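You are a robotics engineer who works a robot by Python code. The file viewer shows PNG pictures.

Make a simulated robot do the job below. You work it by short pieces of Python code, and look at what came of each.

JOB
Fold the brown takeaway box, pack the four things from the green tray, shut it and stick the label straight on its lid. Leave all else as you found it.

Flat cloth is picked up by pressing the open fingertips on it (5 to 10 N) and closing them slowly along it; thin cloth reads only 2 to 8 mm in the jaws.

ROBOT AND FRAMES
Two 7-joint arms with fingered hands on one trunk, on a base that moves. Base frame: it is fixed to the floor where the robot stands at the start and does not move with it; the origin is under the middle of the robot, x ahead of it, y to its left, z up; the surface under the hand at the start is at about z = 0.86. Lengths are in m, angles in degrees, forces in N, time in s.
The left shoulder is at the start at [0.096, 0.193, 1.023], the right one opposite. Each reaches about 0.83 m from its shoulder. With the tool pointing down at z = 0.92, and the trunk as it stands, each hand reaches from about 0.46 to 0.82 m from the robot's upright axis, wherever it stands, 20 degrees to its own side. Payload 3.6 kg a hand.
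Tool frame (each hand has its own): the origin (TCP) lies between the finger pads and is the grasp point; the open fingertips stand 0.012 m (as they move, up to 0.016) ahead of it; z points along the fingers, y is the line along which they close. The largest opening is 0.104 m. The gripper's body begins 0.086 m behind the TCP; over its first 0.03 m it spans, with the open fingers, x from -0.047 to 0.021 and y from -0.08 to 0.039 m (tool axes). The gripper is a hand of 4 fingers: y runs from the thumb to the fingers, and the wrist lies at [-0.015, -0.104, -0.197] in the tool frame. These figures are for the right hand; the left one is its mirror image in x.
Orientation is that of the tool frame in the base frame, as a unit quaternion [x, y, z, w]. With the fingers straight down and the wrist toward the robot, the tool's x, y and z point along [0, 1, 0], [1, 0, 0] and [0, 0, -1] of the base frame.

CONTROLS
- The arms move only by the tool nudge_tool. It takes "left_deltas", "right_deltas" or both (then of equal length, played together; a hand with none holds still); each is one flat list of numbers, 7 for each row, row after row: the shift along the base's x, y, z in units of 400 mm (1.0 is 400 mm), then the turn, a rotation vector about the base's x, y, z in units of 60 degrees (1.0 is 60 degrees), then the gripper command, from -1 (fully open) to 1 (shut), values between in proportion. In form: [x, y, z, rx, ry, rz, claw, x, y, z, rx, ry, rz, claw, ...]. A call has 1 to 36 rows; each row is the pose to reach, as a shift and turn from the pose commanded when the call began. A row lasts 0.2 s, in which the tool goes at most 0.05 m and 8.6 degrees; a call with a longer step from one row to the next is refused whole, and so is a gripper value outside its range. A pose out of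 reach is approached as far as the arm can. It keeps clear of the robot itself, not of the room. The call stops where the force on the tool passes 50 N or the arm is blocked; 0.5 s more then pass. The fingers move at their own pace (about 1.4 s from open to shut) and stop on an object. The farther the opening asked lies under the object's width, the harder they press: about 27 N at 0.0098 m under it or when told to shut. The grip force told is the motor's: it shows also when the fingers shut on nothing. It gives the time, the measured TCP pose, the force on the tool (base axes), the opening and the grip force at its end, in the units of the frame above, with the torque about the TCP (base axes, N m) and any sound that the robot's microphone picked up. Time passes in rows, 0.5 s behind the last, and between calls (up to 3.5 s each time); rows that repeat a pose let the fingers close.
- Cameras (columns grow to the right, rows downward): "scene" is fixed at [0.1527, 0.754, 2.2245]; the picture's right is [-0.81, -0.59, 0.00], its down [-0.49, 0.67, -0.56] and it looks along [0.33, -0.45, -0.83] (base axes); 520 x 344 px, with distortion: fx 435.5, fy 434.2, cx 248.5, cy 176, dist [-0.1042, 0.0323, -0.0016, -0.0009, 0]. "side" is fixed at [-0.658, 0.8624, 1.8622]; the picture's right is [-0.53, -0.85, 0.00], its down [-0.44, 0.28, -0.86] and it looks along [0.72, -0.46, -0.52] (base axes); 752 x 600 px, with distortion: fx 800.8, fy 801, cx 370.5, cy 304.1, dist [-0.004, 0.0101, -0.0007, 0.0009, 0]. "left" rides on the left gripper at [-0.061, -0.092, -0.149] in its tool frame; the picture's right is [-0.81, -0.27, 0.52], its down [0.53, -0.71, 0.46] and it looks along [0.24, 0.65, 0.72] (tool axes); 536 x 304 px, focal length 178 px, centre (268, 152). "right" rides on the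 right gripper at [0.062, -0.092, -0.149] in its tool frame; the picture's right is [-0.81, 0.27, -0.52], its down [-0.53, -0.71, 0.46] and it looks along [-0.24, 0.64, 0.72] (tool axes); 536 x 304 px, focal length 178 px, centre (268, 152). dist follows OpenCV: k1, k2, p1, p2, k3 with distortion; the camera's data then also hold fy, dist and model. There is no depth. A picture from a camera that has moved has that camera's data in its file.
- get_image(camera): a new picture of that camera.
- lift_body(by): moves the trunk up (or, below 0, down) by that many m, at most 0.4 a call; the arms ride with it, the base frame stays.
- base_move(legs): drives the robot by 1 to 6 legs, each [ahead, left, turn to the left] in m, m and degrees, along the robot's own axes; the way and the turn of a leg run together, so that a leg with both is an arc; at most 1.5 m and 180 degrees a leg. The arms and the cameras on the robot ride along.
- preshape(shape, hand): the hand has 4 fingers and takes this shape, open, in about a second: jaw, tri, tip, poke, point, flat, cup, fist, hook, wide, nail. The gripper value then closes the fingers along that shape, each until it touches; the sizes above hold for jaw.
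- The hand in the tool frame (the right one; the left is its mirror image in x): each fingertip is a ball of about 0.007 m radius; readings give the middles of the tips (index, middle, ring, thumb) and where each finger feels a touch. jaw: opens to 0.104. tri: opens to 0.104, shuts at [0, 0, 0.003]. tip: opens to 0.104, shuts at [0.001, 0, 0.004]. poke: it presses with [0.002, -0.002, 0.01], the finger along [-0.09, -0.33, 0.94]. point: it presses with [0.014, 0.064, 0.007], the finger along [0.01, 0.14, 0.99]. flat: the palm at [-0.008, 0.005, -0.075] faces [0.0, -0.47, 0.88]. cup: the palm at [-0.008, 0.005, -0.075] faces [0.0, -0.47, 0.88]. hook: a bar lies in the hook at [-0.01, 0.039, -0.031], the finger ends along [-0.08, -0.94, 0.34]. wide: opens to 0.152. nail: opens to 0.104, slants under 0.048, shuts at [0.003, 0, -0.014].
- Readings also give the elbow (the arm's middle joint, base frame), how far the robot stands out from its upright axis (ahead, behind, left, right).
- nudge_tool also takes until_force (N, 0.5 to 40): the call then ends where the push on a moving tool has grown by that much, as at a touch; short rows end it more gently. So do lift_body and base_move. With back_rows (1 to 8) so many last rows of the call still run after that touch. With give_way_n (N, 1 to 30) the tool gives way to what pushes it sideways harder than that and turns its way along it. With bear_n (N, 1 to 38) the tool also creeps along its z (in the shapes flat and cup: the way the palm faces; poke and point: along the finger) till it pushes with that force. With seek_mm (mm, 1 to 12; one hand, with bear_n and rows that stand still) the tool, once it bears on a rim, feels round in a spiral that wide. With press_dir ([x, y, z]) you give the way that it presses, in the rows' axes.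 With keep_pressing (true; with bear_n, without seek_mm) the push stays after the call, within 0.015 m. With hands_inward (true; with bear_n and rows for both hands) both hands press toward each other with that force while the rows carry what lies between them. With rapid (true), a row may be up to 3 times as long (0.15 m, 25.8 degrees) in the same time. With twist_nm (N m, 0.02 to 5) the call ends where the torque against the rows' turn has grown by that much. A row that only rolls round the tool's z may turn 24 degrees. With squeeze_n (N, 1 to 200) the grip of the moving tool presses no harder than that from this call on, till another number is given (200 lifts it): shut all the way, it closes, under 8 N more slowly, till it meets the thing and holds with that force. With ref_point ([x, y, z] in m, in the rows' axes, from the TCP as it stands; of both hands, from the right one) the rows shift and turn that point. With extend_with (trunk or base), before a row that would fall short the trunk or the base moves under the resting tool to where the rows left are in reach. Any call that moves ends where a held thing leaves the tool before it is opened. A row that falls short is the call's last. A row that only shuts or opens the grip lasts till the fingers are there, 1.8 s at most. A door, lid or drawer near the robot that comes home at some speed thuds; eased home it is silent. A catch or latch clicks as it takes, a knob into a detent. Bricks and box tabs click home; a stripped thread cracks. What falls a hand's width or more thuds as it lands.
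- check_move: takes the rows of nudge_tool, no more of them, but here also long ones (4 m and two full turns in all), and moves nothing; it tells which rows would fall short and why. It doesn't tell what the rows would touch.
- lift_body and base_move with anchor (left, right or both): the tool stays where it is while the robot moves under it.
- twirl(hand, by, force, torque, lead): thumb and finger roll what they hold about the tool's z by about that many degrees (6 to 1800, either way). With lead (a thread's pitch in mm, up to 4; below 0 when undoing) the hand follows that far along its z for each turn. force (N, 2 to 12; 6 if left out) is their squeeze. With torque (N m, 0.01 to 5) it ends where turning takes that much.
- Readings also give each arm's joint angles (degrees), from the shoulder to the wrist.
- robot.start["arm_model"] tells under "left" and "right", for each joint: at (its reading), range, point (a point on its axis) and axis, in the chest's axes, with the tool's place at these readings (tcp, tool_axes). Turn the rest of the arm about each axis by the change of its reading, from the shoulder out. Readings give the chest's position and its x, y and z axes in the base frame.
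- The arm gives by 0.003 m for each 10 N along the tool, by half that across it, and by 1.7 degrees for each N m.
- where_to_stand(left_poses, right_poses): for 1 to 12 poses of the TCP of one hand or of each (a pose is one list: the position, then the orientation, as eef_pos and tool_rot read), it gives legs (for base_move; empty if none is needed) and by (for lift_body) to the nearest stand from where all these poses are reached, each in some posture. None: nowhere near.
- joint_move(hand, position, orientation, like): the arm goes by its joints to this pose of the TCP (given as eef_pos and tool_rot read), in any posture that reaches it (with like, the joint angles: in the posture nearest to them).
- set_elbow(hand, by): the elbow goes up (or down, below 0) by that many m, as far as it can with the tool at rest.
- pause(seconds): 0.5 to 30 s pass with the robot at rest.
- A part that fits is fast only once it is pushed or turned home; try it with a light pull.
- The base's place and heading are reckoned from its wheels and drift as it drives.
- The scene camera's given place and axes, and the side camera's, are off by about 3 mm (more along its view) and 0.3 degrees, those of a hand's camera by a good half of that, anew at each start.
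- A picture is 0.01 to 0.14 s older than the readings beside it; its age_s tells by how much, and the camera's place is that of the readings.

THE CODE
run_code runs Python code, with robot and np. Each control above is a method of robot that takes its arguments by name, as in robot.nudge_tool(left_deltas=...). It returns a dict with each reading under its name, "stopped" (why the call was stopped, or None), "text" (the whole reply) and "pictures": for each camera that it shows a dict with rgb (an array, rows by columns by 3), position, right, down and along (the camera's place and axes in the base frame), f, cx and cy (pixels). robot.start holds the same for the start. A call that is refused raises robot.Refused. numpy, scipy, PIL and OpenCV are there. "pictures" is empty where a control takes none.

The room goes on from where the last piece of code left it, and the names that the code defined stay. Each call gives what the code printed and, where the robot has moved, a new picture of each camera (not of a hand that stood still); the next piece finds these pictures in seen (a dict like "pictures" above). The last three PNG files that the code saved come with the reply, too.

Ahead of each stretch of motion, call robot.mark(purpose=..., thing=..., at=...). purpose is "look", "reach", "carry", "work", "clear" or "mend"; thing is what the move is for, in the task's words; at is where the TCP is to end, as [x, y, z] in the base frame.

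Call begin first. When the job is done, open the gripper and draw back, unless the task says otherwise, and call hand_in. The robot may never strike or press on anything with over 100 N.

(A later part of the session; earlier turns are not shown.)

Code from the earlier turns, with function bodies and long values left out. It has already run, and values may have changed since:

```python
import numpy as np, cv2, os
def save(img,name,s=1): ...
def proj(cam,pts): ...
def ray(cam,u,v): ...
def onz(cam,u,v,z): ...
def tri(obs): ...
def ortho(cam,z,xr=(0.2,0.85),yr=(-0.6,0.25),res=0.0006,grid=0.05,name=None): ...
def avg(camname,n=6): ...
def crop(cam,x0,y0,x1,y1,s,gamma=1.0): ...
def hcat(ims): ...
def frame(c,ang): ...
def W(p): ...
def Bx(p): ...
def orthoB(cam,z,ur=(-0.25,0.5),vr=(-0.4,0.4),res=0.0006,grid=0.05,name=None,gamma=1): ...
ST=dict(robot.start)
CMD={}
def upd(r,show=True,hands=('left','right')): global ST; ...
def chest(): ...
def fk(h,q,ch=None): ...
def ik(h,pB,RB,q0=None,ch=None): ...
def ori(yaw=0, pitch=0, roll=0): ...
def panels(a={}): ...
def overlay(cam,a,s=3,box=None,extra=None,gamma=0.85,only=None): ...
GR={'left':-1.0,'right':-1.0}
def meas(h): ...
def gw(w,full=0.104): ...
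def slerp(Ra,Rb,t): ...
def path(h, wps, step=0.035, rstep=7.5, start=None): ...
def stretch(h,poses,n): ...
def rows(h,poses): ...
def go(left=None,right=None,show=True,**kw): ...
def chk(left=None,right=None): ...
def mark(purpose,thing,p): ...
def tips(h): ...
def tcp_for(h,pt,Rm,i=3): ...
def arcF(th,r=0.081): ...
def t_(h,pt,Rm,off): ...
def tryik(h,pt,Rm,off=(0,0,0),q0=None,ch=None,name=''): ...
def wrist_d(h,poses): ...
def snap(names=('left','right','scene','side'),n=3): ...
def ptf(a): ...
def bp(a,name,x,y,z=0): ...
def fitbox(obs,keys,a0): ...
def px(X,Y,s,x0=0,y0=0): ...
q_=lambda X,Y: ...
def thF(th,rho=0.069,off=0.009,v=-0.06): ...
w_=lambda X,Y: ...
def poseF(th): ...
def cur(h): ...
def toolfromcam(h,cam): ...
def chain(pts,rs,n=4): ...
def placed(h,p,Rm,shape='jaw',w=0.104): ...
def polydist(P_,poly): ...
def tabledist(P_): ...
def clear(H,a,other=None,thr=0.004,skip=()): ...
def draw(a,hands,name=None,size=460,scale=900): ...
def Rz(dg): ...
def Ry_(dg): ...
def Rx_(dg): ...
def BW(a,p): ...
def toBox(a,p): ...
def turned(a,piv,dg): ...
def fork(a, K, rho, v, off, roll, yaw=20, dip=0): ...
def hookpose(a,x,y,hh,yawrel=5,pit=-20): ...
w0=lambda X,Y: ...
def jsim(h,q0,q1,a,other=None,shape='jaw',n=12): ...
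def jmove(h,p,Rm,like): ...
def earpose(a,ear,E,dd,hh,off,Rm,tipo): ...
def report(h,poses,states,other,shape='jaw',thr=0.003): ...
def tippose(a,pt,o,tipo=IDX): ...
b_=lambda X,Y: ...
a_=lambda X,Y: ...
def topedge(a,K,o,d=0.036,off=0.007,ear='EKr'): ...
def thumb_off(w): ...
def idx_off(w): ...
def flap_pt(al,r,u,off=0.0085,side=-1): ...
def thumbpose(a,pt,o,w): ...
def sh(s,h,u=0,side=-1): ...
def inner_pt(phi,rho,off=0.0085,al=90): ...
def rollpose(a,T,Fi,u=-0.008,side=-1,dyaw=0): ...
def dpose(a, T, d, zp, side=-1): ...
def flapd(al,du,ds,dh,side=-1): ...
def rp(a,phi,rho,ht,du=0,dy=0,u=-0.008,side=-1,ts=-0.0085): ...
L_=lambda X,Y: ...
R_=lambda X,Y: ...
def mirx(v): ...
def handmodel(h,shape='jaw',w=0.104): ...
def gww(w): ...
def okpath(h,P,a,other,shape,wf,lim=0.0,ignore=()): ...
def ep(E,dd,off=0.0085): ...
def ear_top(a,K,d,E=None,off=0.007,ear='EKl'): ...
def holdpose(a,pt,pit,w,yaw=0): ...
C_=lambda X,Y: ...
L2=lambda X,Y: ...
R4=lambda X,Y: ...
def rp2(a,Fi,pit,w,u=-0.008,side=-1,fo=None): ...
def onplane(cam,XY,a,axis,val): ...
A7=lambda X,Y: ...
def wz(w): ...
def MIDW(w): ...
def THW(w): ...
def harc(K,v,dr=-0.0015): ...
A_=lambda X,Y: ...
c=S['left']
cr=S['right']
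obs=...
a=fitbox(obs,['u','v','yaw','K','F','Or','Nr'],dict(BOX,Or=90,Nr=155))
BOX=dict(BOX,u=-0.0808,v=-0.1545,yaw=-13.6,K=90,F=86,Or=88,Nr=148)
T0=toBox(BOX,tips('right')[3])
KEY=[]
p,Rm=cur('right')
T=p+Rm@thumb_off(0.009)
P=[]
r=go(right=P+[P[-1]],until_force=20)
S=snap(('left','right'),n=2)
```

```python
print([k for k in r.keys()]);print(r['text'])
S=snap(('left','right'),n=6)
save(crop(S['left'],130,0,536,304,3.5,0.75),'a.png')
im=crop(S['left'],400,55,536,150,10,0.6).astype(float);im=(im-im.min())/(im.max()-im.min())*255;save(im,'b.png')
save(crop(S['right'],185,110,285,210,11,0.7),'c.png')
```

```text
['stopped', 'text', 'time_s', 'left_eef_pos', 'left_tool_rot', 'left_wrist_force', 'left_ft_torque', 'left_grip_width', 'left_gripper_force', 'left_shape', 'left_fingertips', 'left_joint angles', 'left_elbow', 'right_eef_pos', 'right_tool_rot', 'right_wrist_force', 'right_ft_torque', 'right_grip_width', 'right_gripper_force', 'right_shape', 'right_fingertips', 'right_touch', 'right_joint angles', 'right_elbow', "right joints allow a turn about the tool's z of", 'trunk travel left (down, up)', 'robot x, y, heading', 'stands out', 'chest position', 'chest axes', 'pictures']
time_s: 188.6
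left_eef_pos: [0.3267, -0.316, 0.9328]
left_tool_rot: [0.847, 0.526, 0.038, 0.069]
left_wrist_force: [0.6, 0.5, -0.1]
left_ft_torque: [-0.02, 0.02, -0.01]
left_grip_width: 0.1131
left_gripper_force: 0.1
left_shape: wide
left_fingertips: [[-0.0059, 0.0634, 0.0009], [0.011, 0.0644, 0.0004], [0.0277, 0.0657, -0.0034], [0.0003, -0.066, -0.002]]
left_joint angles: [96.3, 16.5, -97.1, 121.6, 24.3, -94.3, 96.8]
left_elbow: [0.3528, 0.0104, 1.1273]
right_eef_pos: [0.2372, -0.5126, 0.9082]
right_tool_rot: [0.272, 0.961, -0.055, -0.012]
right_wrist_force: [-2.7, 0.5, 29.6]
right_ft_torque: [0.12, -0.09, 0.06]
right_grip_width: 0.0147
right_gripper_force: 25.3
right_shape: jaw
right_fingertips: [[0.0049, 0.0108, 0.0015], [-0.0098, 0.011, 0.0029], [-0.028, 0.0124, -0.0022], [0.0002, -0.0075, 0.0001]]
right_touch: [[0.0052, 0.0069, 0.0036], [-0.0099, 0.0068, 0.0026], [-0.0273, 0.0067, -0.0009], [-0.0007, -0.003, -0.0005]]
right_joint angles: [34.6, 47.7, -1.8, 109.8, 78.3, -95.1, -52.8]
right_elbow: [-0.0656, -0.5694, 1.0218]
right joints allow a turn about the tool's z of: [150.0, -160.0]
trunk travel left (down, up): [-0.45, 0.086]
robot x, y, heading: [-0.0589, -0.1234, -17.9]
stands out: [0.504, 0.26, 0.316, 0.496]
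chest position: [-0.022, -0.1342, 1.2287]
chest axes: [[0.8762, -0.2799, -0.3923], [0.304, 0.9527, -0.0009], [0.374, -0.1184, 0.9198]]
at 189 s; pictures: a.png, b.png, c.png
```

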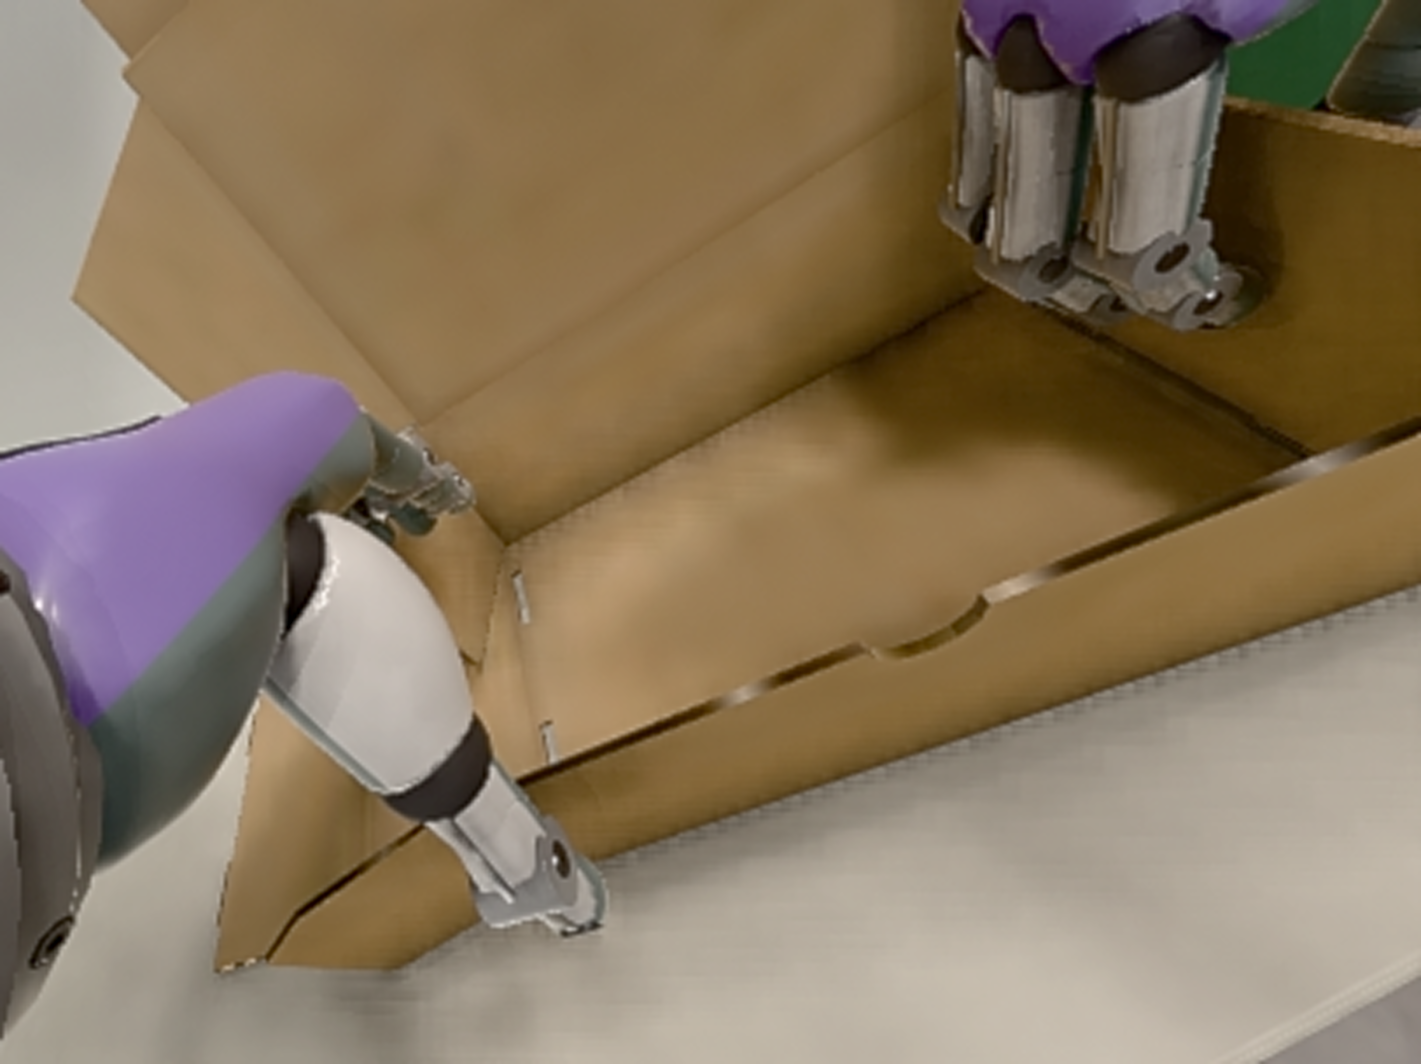

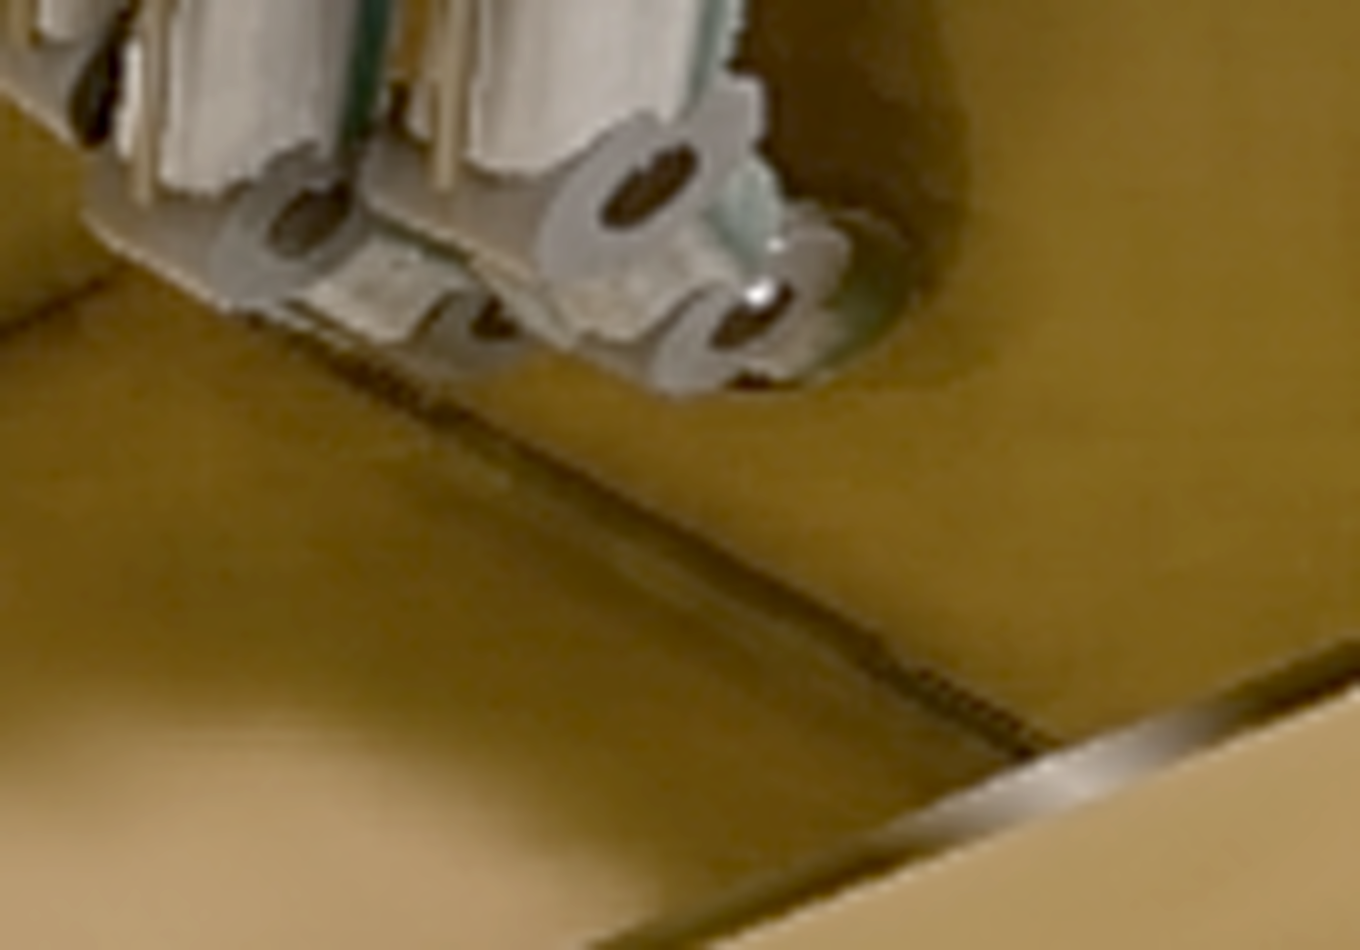

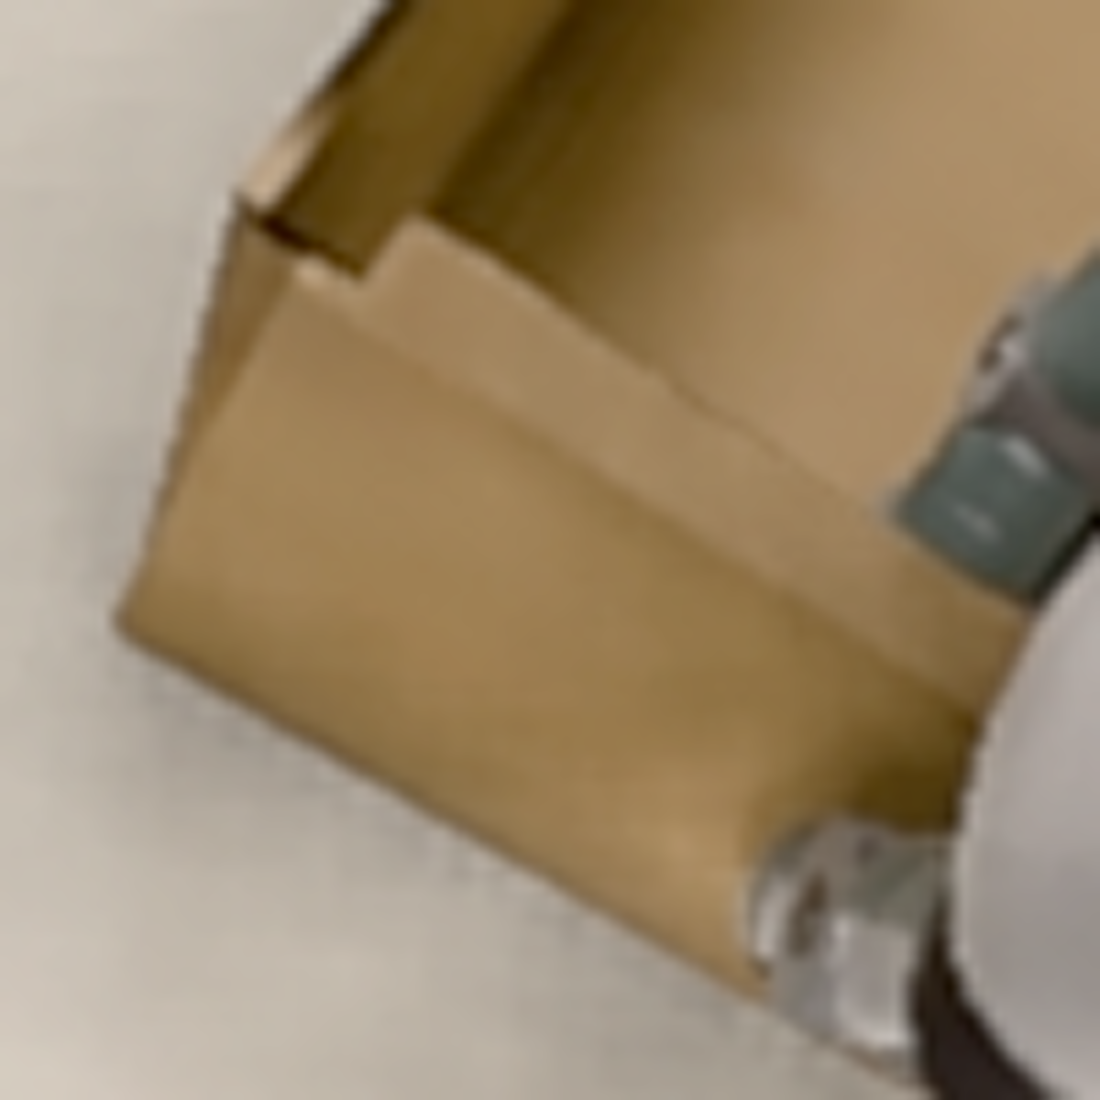

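```python
A_=lambda X,Y:px(X,Y,3.5,130,0);c=S['left'];cr=S['right'];C11=lambda X,Y:px(X,Y,11,185,110);C5=lambda X,Y:px(X,Y,5,170,40)
obs=[(c,'floor',(.0765,.118),A_(505,546)),(c,'floor',(.057,.115),A_(517,573)),(c,'floor',(.025,.115),A_(527,622)),(c,'floor',(-.025,.115),A_(546,724)),(c,'Nl',(-.071,.29),A_(216,971)),
(c,'L',(.308,.11),A_(124,72)),(c,'Wl',(.277,.181),A_(73,299)),(c,'F',(-.158,.012),A_(864,648)),(c,'F',(-.158,-.012),A_(983,596)),
(cr,'Or',(-.078,-.121),C11(125,622)),(cr,'Or',(.078,-.121),C5(650,930)),(cr,'Or',(-.078,-.204),C11(305,272)),(cr,'F',(-.158,-.118),C11(250,200))]
a=fitbox(obs,['u','v','yaw','K','F','Or'],dict(BOX,Or=90,Nr=180))
BOX=dict(a,Nr=180,EKl=78)
print([toBox(BOX,t).round(4) for t in tips('right')])
HR=placed('right',*meas('right'),'jaw',0.004)
def mind(H,H2): 
    A=np.vstack(list(H.values()));B=np.vstack(list(H2.values()));return (np.linalg.norm(A[:,None,:3]-B[None,:,:3],axis=2)-A[:,None,3]-B[None,:,3]).min()
vtop=toBox(BOX,tips('right')[0])[1]-0.008
res=[]
for shape,off in (('jaw',np.array([-0.006,0.007,0.004])),('poke',np.array([-0.003,0,0.003]))):
  for yaw in (-90,-70,-50,-30,-10):
    for pit in (10,25,40):
      for roll in (0,-20,-35):
        Rm=Rz(BOX['yaw'])@ori(yaw,pit,roll);p=BW(BOX,[-0.06,vtop,0.094])-Rm@off
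        H=placed('left',p,Rm,shape,0.0);cl=[x for x in clear(H,BOX,None,thr=0.002) if not x.startswith('idx')]
        res.append((round(mind(H,HR),3),shape,yaw,pit,roll,Rm[2,2].round(2),cl,p,Rm))
res.sort(key=lambda x:-x[0])
for x in res[:40]:
    q,e=ik('left',x[7],x[8]);print(x[:7],q.round(0),round(e,1),Bx(fk('left',q)[2][5]).round(2))
```

```text
{'u': -0.0773, 'v': -0.1505, 'yaw': -14.5259, 'K': 84.7332, 'F': 85.2249, 'Or': 86.8189} res [ 0.6  0.1  0.2 -0.4  0.2  0.5  0.4  0.2 -1.  -0.2 -1.  -1.8 -1.2 -2.9 -0.9 -0.3  4.1 -0.8  1.  -2.4  0.6 -0.9  0.3  0.2  3.9 -2.9]
[array([-0.0139, -0.1086,  0.045 ]), array([ 0.0008, -0.1084,  0.0437]), array([ 0.019 , -0.1062,  0.0487]), array([-0.009 , -0.1266,  0.0484])]
(np.float64(0.024), 'jaw', -10, 40, -35, np.float64(-0.63), ['thumb-F -5', 'thumb-EFr -4', 'thumb-Nr -4']) [ 62.  -0. -96. 109. -37. -77. 111.] 0.0 [-0.33 -0.1   1.01]
(np.float64(0.022), 'jaw', -10, 40, -20, np.float64(-0.72), ['thumb-F -4', 'thumb-EFr -2', 'thumb-Nr -1']) [ 64.  -4. -97. 108. -34. -84.  96.] 0.0 [-0.34 -0.12  1.02]
(np.float64(0.021), 'jaw', -10, 40, 0, np.float64(-0.77), ['thumb-F -2']) [ 63.  -9. -96. 105. -34. -90.  75.] 0.0 [-0.35 -0.14  1.04]
(np.float64(0.017), 'jaw', -10, 25, 0, np.float64(-0.91), []) [ 78. -13. -95. 106.  -5. -98.  81.] 0.0 [-0.33 -0.15  1.09]
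(np.float64(0.017), 'jaw', -10, 25, -35, np.float64(-0.74), ['thumb-F 0', 'thumb-EFr -0', 'thumb-Nr -1']) [ 71.   2. -92. 114. -13. -74. 107.] 0.0 [-0.29 -0.08  1.05]
(np.float64(0.016), 'jaw', -10, 25, -20, np.float64(-0.85), ['thumb-F 1', 'thumb-EFr 2', 'thumb-Nr 1']) [ 76.  -4. -95. 112.  -7. -85.  97.] 0.0 [-0.31 -0.11  1.07]
(np.float64(0.014), 'jaw', -30, 40, -35, np.float64(-0.63), ['thumb-F -4', 'thumb-EFr -1', 'thumb-Nr 0']) [ 67.  10. -92. 112. -26. -51. 107.] 0.0 [-0.27 -0.05  1.01]
(np.float64(0.012), 'jaw', -30, 40, -20, np.float64(-0.72), ['thumb-F -3', 'thumb-EFr 2']) [ 74.   7. -98. 113. -23. -60.  98.] 0.0 [-0.28 -0.06  1.02]
(np.float64(0.012), 'poke', -10, 40, 0, np.float64(-0.77), []) [ 64. -10. -96. 104. -33. -90.  75.] 0.0 [-0.35 -0.15  1.04]
(np.float64(0.01), 'jaw', -30, 40, 0, np.float64(-0.77), ['thumb-F -1']) [  79.    1. -102.  113.  -22.  -71.   82.] 0.0 [-0.3  -0.08  1.04]
(np.float64(0.01), 'poke', -10, 40, -20, np.float64(-0.72), []) [ 65.  -5. -96. 108. -33. -84.  96.] 0.0 [-0.34 -0.12  1.03]
(np.float64(0.01), 'poke', -10, 40, -35, np.float64(-0.63), []) [ 63.  -1. -95. 109. -36. -77. 111.] 0.0 [-0.33 -0.1   1.01]
(np.float64(0.008), 'jaw', -10, 10, -35, np.float64(-0.81), []) [ 79.   4. -88. 112.  13. -67. 101.] 0.0 [-0.25 -0.08  1.09]
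(np.float64(0.007), 'jaw', -10, 10, 0, np.float64(-0.98), []) [ 96. -15. -96. 101.  27. -93.  91.] 0.0 [-0.29 -0.17  1.13]
(np.float64(0.007), 'jaw', -10, 10, -20, np.float64(-0.93), []) [ 88.  -4. -92. 109.  19. -80.  97.] 0.0 [-0.26 -0.11  1.12]
(np.float64(0.006), 'jaw', -30, 25, -35, np.float64(-0.74), ['thumb-F 2']) [ 77.  10. -90. 112.   4. -47.  94.] 0.0 [-0.23 -0.05  1.05]
(np.float64(0.005), 'jaw', -30, 25, 0, np.float64(-0.91), []) [ 88.  -2. -98. 112.   4. -75.  78.] 0.0 [-0.28 -0.1   1.09]
(np.float64(0.004), 'jaw', -30, 25, -20, np.float64(-0.85), []) [ 83.   6. -94. 113.   4. -60.  88.] 0.0 [-0.25 -0.07  1.07]
(np.float64(0.003), 'poke', -30, 40, 0, np.float64(-0.77), []) [  79.    0. -101.  112.  -21.  -71.   82.] 0.0 [-0.3  -0.09  1.04]
(np.float64(0.001), 'poke', -10, 25, 0, np.float64(-0.91), []) [ 79. -13. -95. 104.  -4. -97.  81.] 0.0 [-0.32 -0.16  1.09]
(np.float64(0.0), 'jaw', -50, 40, 0, np.float64(-0.77), ['thumb-F 2']) [  84.   10. -100.  112.  -15.  -41.   78.] 0.0 [-0.24 -0.05  1.04]
(np.float64(-0.002), 'jaw', -50, 40, -20, np.float64(-0.72), ['thumb-F -0']) [ 77.  14. -92. 109.  -9. -29.  85.] 0.0 [-0.21 -0.03  1.02]
(np.float64(-0.002), 'jaw', -50, 40, -35, np.float64(-0.63), ['thumb-F -2']) [ 71.  15. -87. 105.  -1. -21.  86.] 0.0 [-0.2  -0.03  1.01]
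(np.float64(-0.002), 'poke', -10, 25, -20, np.float64(-0.85), []) [ 77.  -5. -94. 111.  -6. -85.  97.] 0.0 [-0.3  -0.12  1.08]
(np.float64(-0.002), 'poke', -10, 25, -35, np.float64(-0.74), []) [ 72.   2. -92. 113. -11. -73. 107.] 0.0 [-0.29 -0.09  1.06]
(np.float64(-0.003), 'poke', -30, 40, -35, np.float64(-0.63), []) [ 68.   9. -92. 111. -25. -51. 107.] 0.0 [-0.27 -0.06  1.01]
(np.float64(-0.004), 'jaw', -30, 10, 0, np.float64(-0.98), []) [ 96.  -7. -94. 106.  29. -76.  73.] 0.0 [-0.25 -0.13  1.13]
(np.float64(-0.004), 'poke', -30, 40, -20, np.float64(-0.72), []) [ 75.   6. -97. 112. -22. -60.  98.] 0.0 [-0.28 -0.07  1.03]
(np.float64(-0.005), 'jaw', -50, 25, 0, np.float64(-0.91), []) [ 93.   5. -98. 111.  15. -48.  65.] 0.0 [-0.23 -0.07  1.09]
(np.float64(-0.005), 'jaw', -30, 10, -20, np.float64(-0.93), []) [ 91.   3. -90. 107.  32. -59.  77.] 0.0 [-0.21 -0.09  1.12]
(np.float64(-0.006), 'jaw', -30, 10, -35, np.float64(-0.81), []) [ 86.   9. -89. 106.  36. -44.  78.] 0.0 [-0.18 -0.06  1.09]
(np.float64(-0.006), 'poke', -50, 40, 0, np.float64(-0.77), []) [ 84.   9. -99. 111. -14. -41.  78.] 0.0 [-0.24 -0.05  1.04]
(np.float64(-0.009), 'jaw', -70, 40, 0, np.float64(-0.77), []) [  91.   13. -100.  102.   -2.   -9.   69.] 0.0 [-0.16 -0.03  1.04]
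(np.float64(-0.009), 'poke', -30, 25, 0, np.float64(-0.91), []) [ 88.  -4. -98. 111.   5. -75.  77.] 0.0 [-0.28 -0.11  1.09]
(np.float64(-0.01), 'jaw', -50, 25, -20, np.float64(-0.85), []) [ 91.  10. -96. 106.  25. -32.  70.] 0.0 [-0.19 -0.05  1.07]
(np.float64(-0.01), 'poke', -70, 40, 0, np.float64(-0.77), []) [  91.   12. -100.  102.   -2.  -10.   69.] 0.0 [-0.17 -0.04  1.04]
(np.float64(-0.01), 'poke', -10, 10, -35, np.float64(-0.81), []) [ 80.   3. -88. 111.  14. -66. 100.] 0.0 [-0.24 -0.08  1.09]
(np.float64(-0.011), 'jaw', -50, 10, 0, np.float64(-0.98), []) [ 98.  -1. -93. 104.  40. -57.  51.] 0.0 [-0.21 -0.11  1.13]
(np.float64(-0.011), 'jaw', -50, 25, -35, np.float64(-0.74), []) [ 92.  12. -98. 101.  32. -19.  76.] 0.0 [-0.16 -0.04  1.05]
(np.float64(-0.011), 'poke', -10, 10, 0, np.float64(-0.98), []) [ 96. -16. -96.  99.  27. -92.  90.] 0.0 [-0.28 -0.17  1.13]
at 189 s; pictures: none, as the robot has not moved
```

```python
BOX['Or']=90
pm,Rm=meas('right');c0=toBox(BOX,pm+Rm@np.array([0,0.002,0.002]));print(c0,toBox(BOX,cur('right')[0]))
def pinchpose(a,u,H,roll,pit=2,v=None,side=-1):
    Rm=Rz(a['yaw'])@ori(-side*90,pit,roll);return BW(a,[u,c0[1] if v is None else v,H])-Rm@np.array([0,0.002,0.002]),Rm,1.0
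KEY=[pinchpose(BOX,-0.006,0.038,-6,-4),pinchpose(BOX,-0.002,0.033,-16,0),pinchpose(BOX,0.002,0.028,-27,2)]
HL=placed('left',*meas('left'),'wide',0.113)
for k in KEY+[pinchpose(BOX,0.002,0.018,-27,2)]:
    print(clear(placed('right',k[0],k[1],'jaw',0.004),BOX,HL,thr=0.006,skip=('EFr','EKr')));tryik('right',k[0],k[1])
P=path('right',KEY,step=0.004,rstep=3.5);r=chk(right=P)
if 'every row' in r['text']:
    mark('work','right inner wall of the box',P[-1][0]);r=go(right=P+[P[-1]],squeeze_n=10,until_force=12)
    print(r.get('right_touch'),[toBox(BOX,t).round(4) for t in tips('right')],r['left_wrist_force'],r.get('left_touch'),r['right_ft_torque'])
    S=snap(('left','right'),n=2)
    save(overlay(S['left'],BOX,3.5,(130,0,536,304),gamma=0.75),'a.png');save(crop(S['left'],330,0,536,190,6,0.7),'b.png');save(crop(S['right'],120,40,370,300,4.5,0.75),'c.png')
```

```text
[-0.0089 -0.1174  0.0455] [-0.0085 -0.1205  0.0358]
['idx-Or 2', 'idx-Nr -4', 'mid-Or 2', 'mid-Nr -4', 'ring-Or 2', 'ring-Nr -4', 'thumb-Or -0', 'thumb-Nr 6']
 [ 29.  58.  -6. 113.  83. -78. -54.] err 0.0 elbow [-0.41 -0.44  1.06] wrist [-0.14 -0.35  1.11]
['idx-Or 2', 'idx-Nr -4', 'mid-Or 2', 'mid-Nr -4', 'ring-Or 2', 'ring-Nr -4', 'thumb-Or -0', 'thumb-Nr 6']
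 [ 17.  52.   6. 117.  79. -73. -63.] err 0.0 elbow [-0.45 -0.42  1.03] wrist [-0.17 -0.36  1.09]
['idx-Or 2', 'idx-Nr -4', 'mid-Or 2', 'mid-Nr -4', 'ring-Or 2', 'ring-Nr -4', 'thumb-Or -0', 'thumb-Nr 6', 'palm-Or 6', 'palm-Nr 3']
 [  9.  43.  14. 121.  73. -69. -73.] err 0.0 elbow [-0.48 -0.39  1.  ] wrist [-0.21 -0.36  1.07]
['idx-floor 5', 'idx-Or 2', 'idx-Nr -4', 'mid-Or 2', 'mid-Nr -4', 'ring-Or 2', 'ring-Nr -4', 'thumb-Or -0', 'thumb-Nr 6', 'palm-Or -4', 'palm-Nr -5']
 [  9.  43.  13. 120.  73. -68. -75.] err 0.0 elbow [-0.49 -0.39  1.  ] wrist [-0.21 -0.36  1.06]
every row is in reach
right fingertips at the last pose, as now bent (base frame): [[0.247, -0.507, 0.886], [0.258, -0.514, 0.893], [0.271, -0.521, 0.905], [0.24, -0.524, 0.89]]
t 191.1 stopped: None
  right B [-0.1069 -0.2678  0.8938] y [0.24 0.97 0.03] z [ 0.45 -0.08 -0.89] F_B [-4.2  1.3  9.3] w 0.0146 gf 9.5 q [9.9, 41.1, 15.9, 122.1, 72.3, -72.0, -73.7]
  > right_touch: [[0.0055, 0.0062, 0.0032], [-0.0101, 0.0072, 0.003], [-0.0276, 0.0075, -0.0002], [0.0004, -0.0041, 0.0009]]
  > right joints allow a turn about the tool's z of: [70.0, -210.0]
[[0.0055, 0.0062, 0.0032], [-0.0101, 0.0072, 0.003], [-0.0276, 0.0075, -0.0002], [0.0004, -0.0041, 0.0009]] [array([-0.0039, -0.1098,  0.0286]), array([ 0.0112, -0.1085,  0.0363]), array([ 0.0245, -0.1083,  0.0463]), array([ 0.0013, -0.1291,  0.0324])] [-0.2, 0.7, 1.0] None [-0.01, -0.03, 0.03]
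at 191 s; pictures: scene, right, side, a.png, b.png, c.png
```

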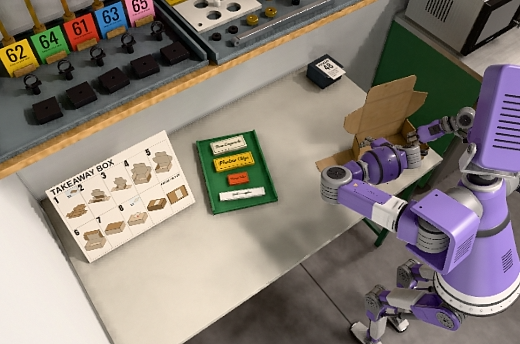

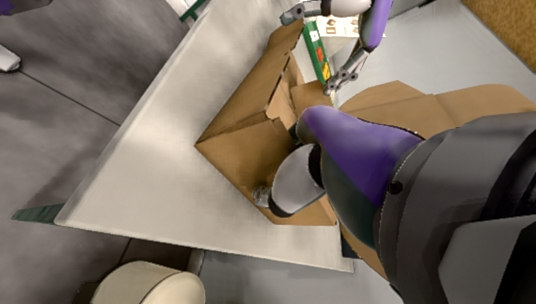

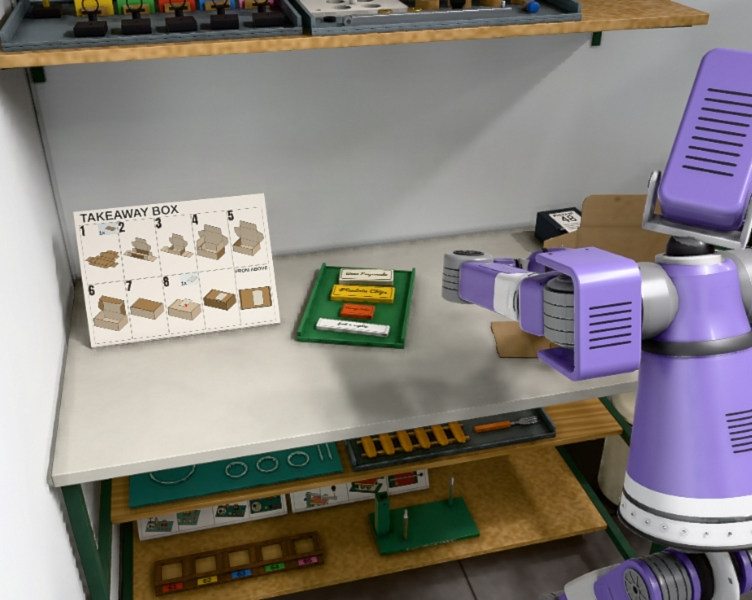

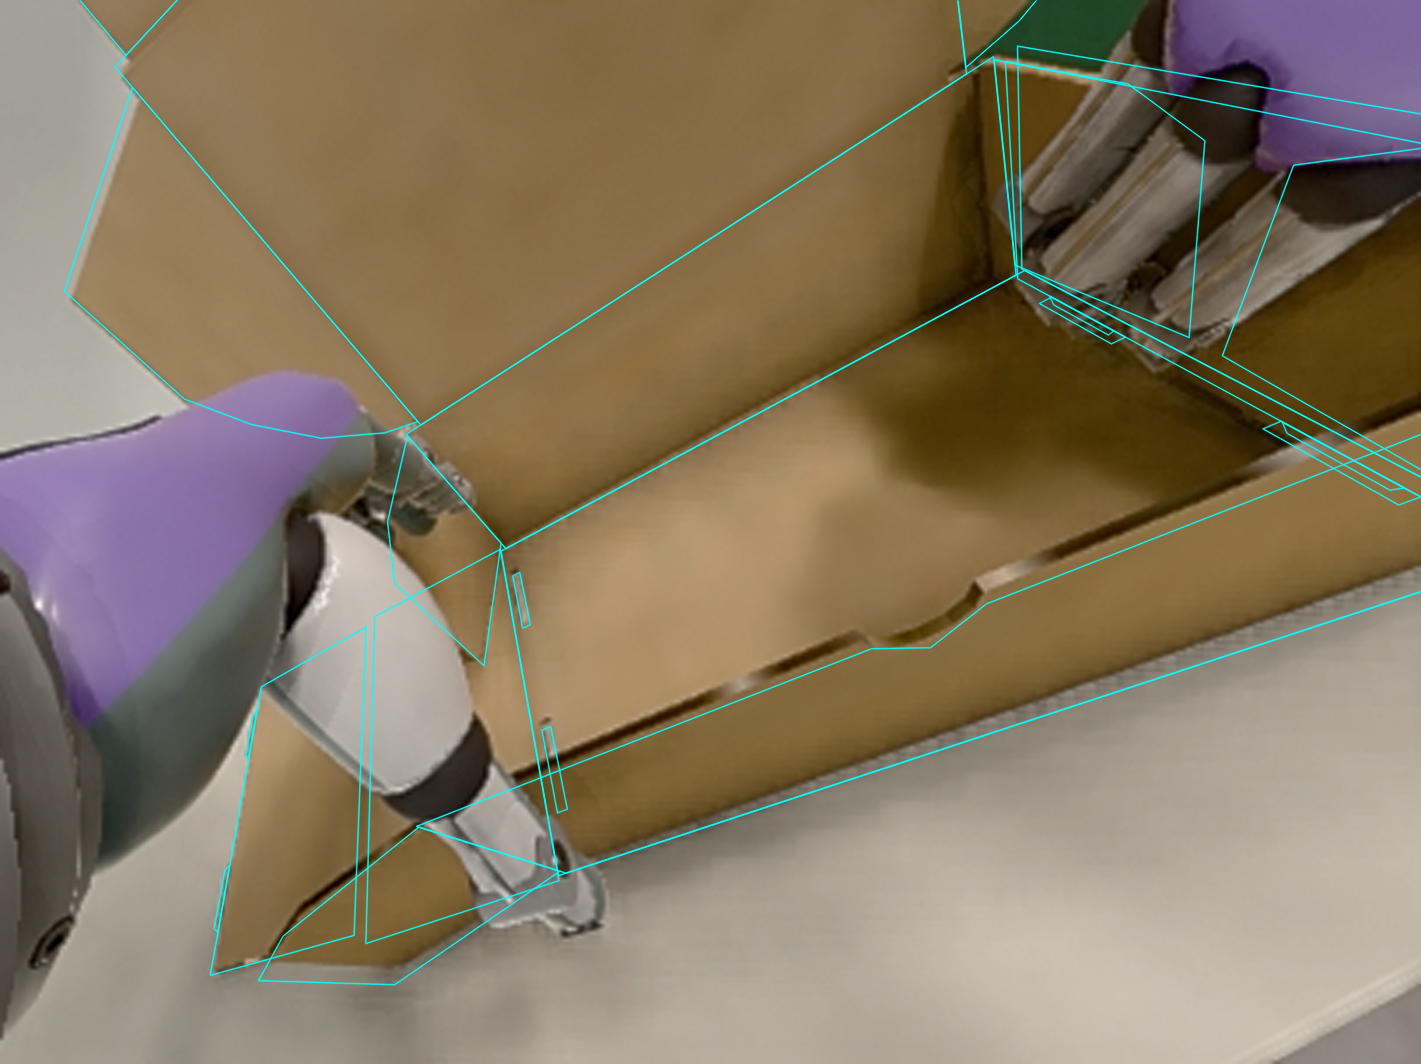

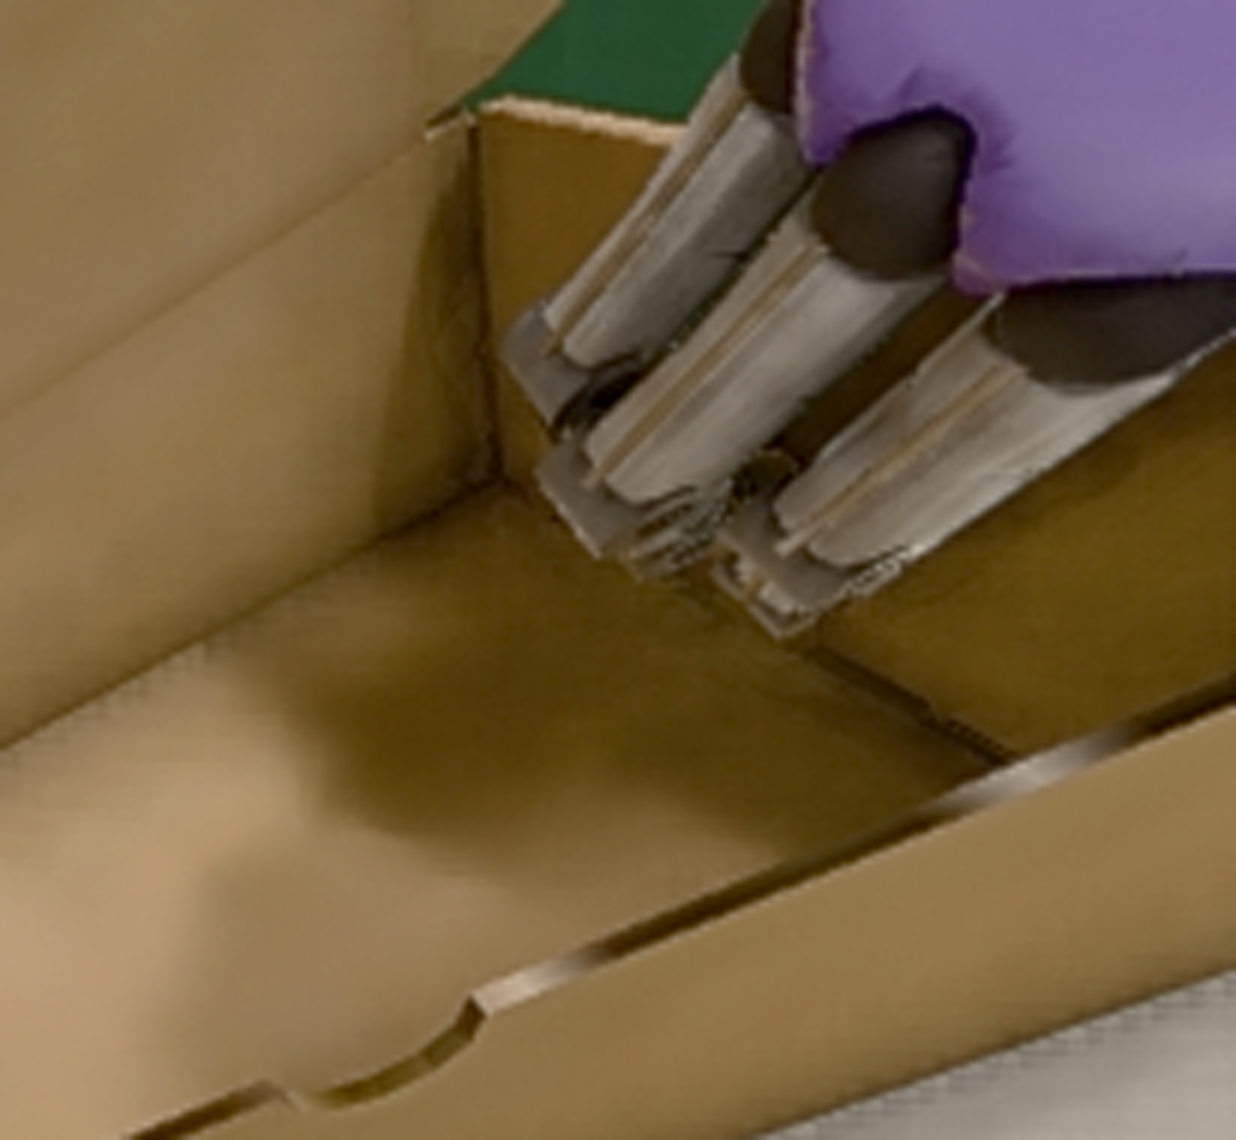

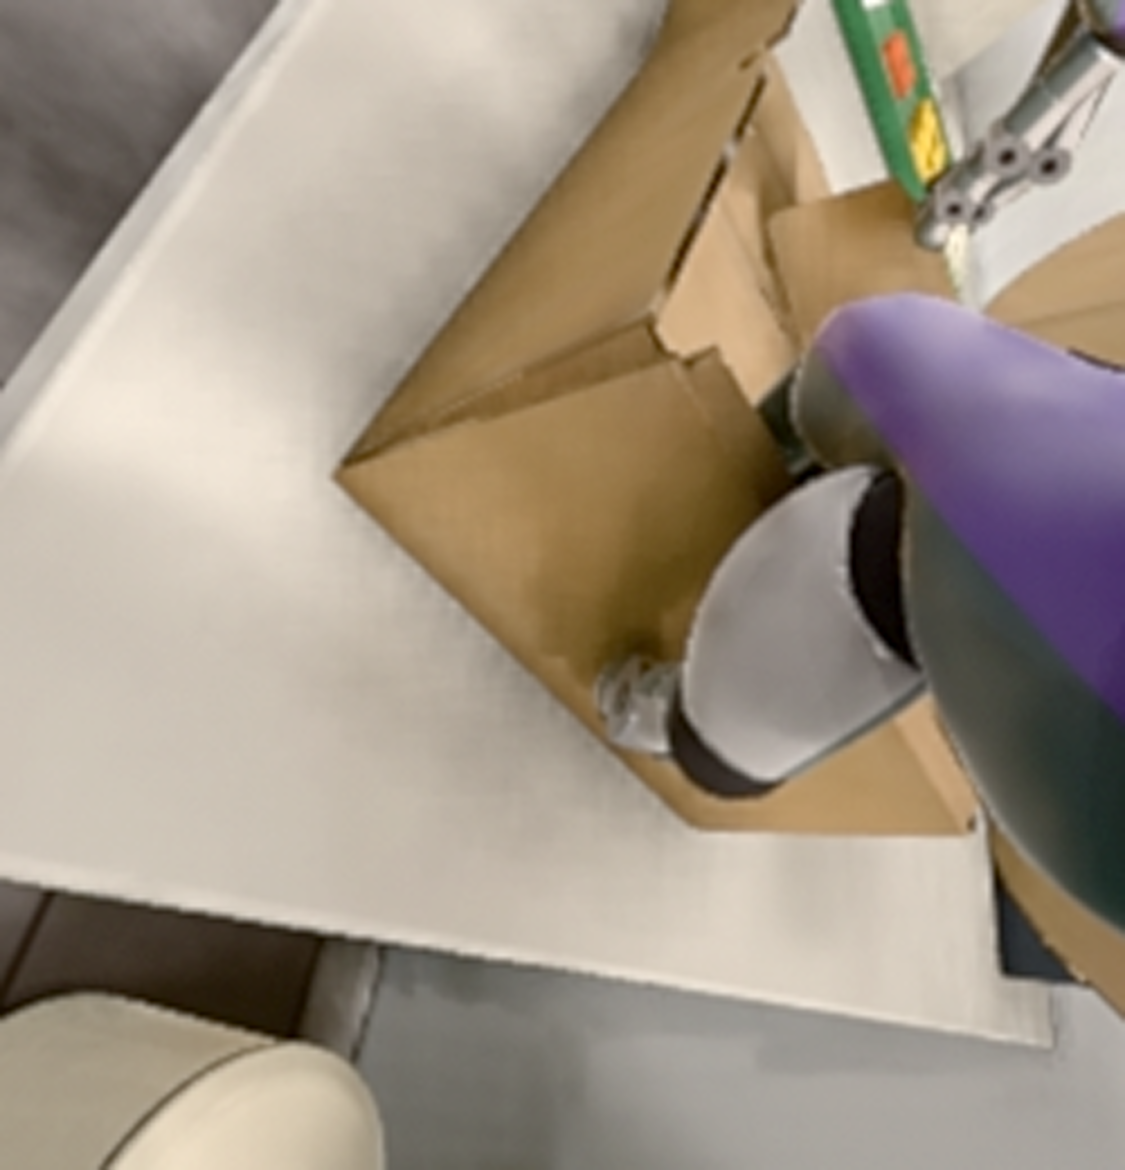

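```python
pc,Rc=cur('right');print(toBox(BOX,pc),toBox(BOX,meas('right')[0]))
P=[(pc+np.array([0,0,-0.002*i])+Rz(BOX['yaw'])@np.array([-0.0002*i,0,0]),Rc,1.0) for i in range(1,11)]
mark('work','right inner wall of the box',P[-1][0]);r=go(right=P+[P[-1]],until_force=23)
print(r.get('right_touch'),[toBox(BOX,t).round(4) for t in tips('right')],r['left_wrist_force'],r.get('left_touch'),r['right_ft_torque'])
S=snap(('left','right'),n=2)
save(crop(S['left'],330,0,536,190,6,0.7),'b.png');save(crop(S['right'],120,40,370,300,4.5,0.75),'c.png')
```

```text
[ 0.0011 -0.1194  0.0297] [ 0.0008 -0.1209  0.0333]
t 193.5 stopped: None
  right B [-0.1081 -0.266   0.8795] y [0.24 0.97 0.03] z [ 0.45 -0.08 -0.89] F_B [ 1.  -0.6 19.6] w 0.0133 gf 10.3 q [9.4, 39.6, 15.0, 120.6, 71.1, -71.0, -75.6]
  > right_touch: [[0.0041, 0.0063, 0.0034], [-0.0115, 0.0061, 0.0033], [-0.0286, 0.0065, -0.0012], [0.0, -0.0029, 0.0007]]
  > right joints allow a turn about the tool's z of: [70.0, -210.0]
[[0.0041, 0.0063, 0.0034], [-0.0115, 0.0061, 0.0033], [-0.0286, 0.0065, -0.0012], [0.0, -0.0029, 0.0007]] [array([-0.0055, -0.1083,  0.0144]), array([ 0.0091, -0.1075,  0.0212]), array([ 0.0229, -0.107 ,  0.032 ]), array([-0.0002, -0.129 ,  0.0179])] [-0.4, 0.0, -0.3] None [0.11, 0.34, -0.07]
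at 194 s; pictures: scene, right, side, b.png, c.png
```

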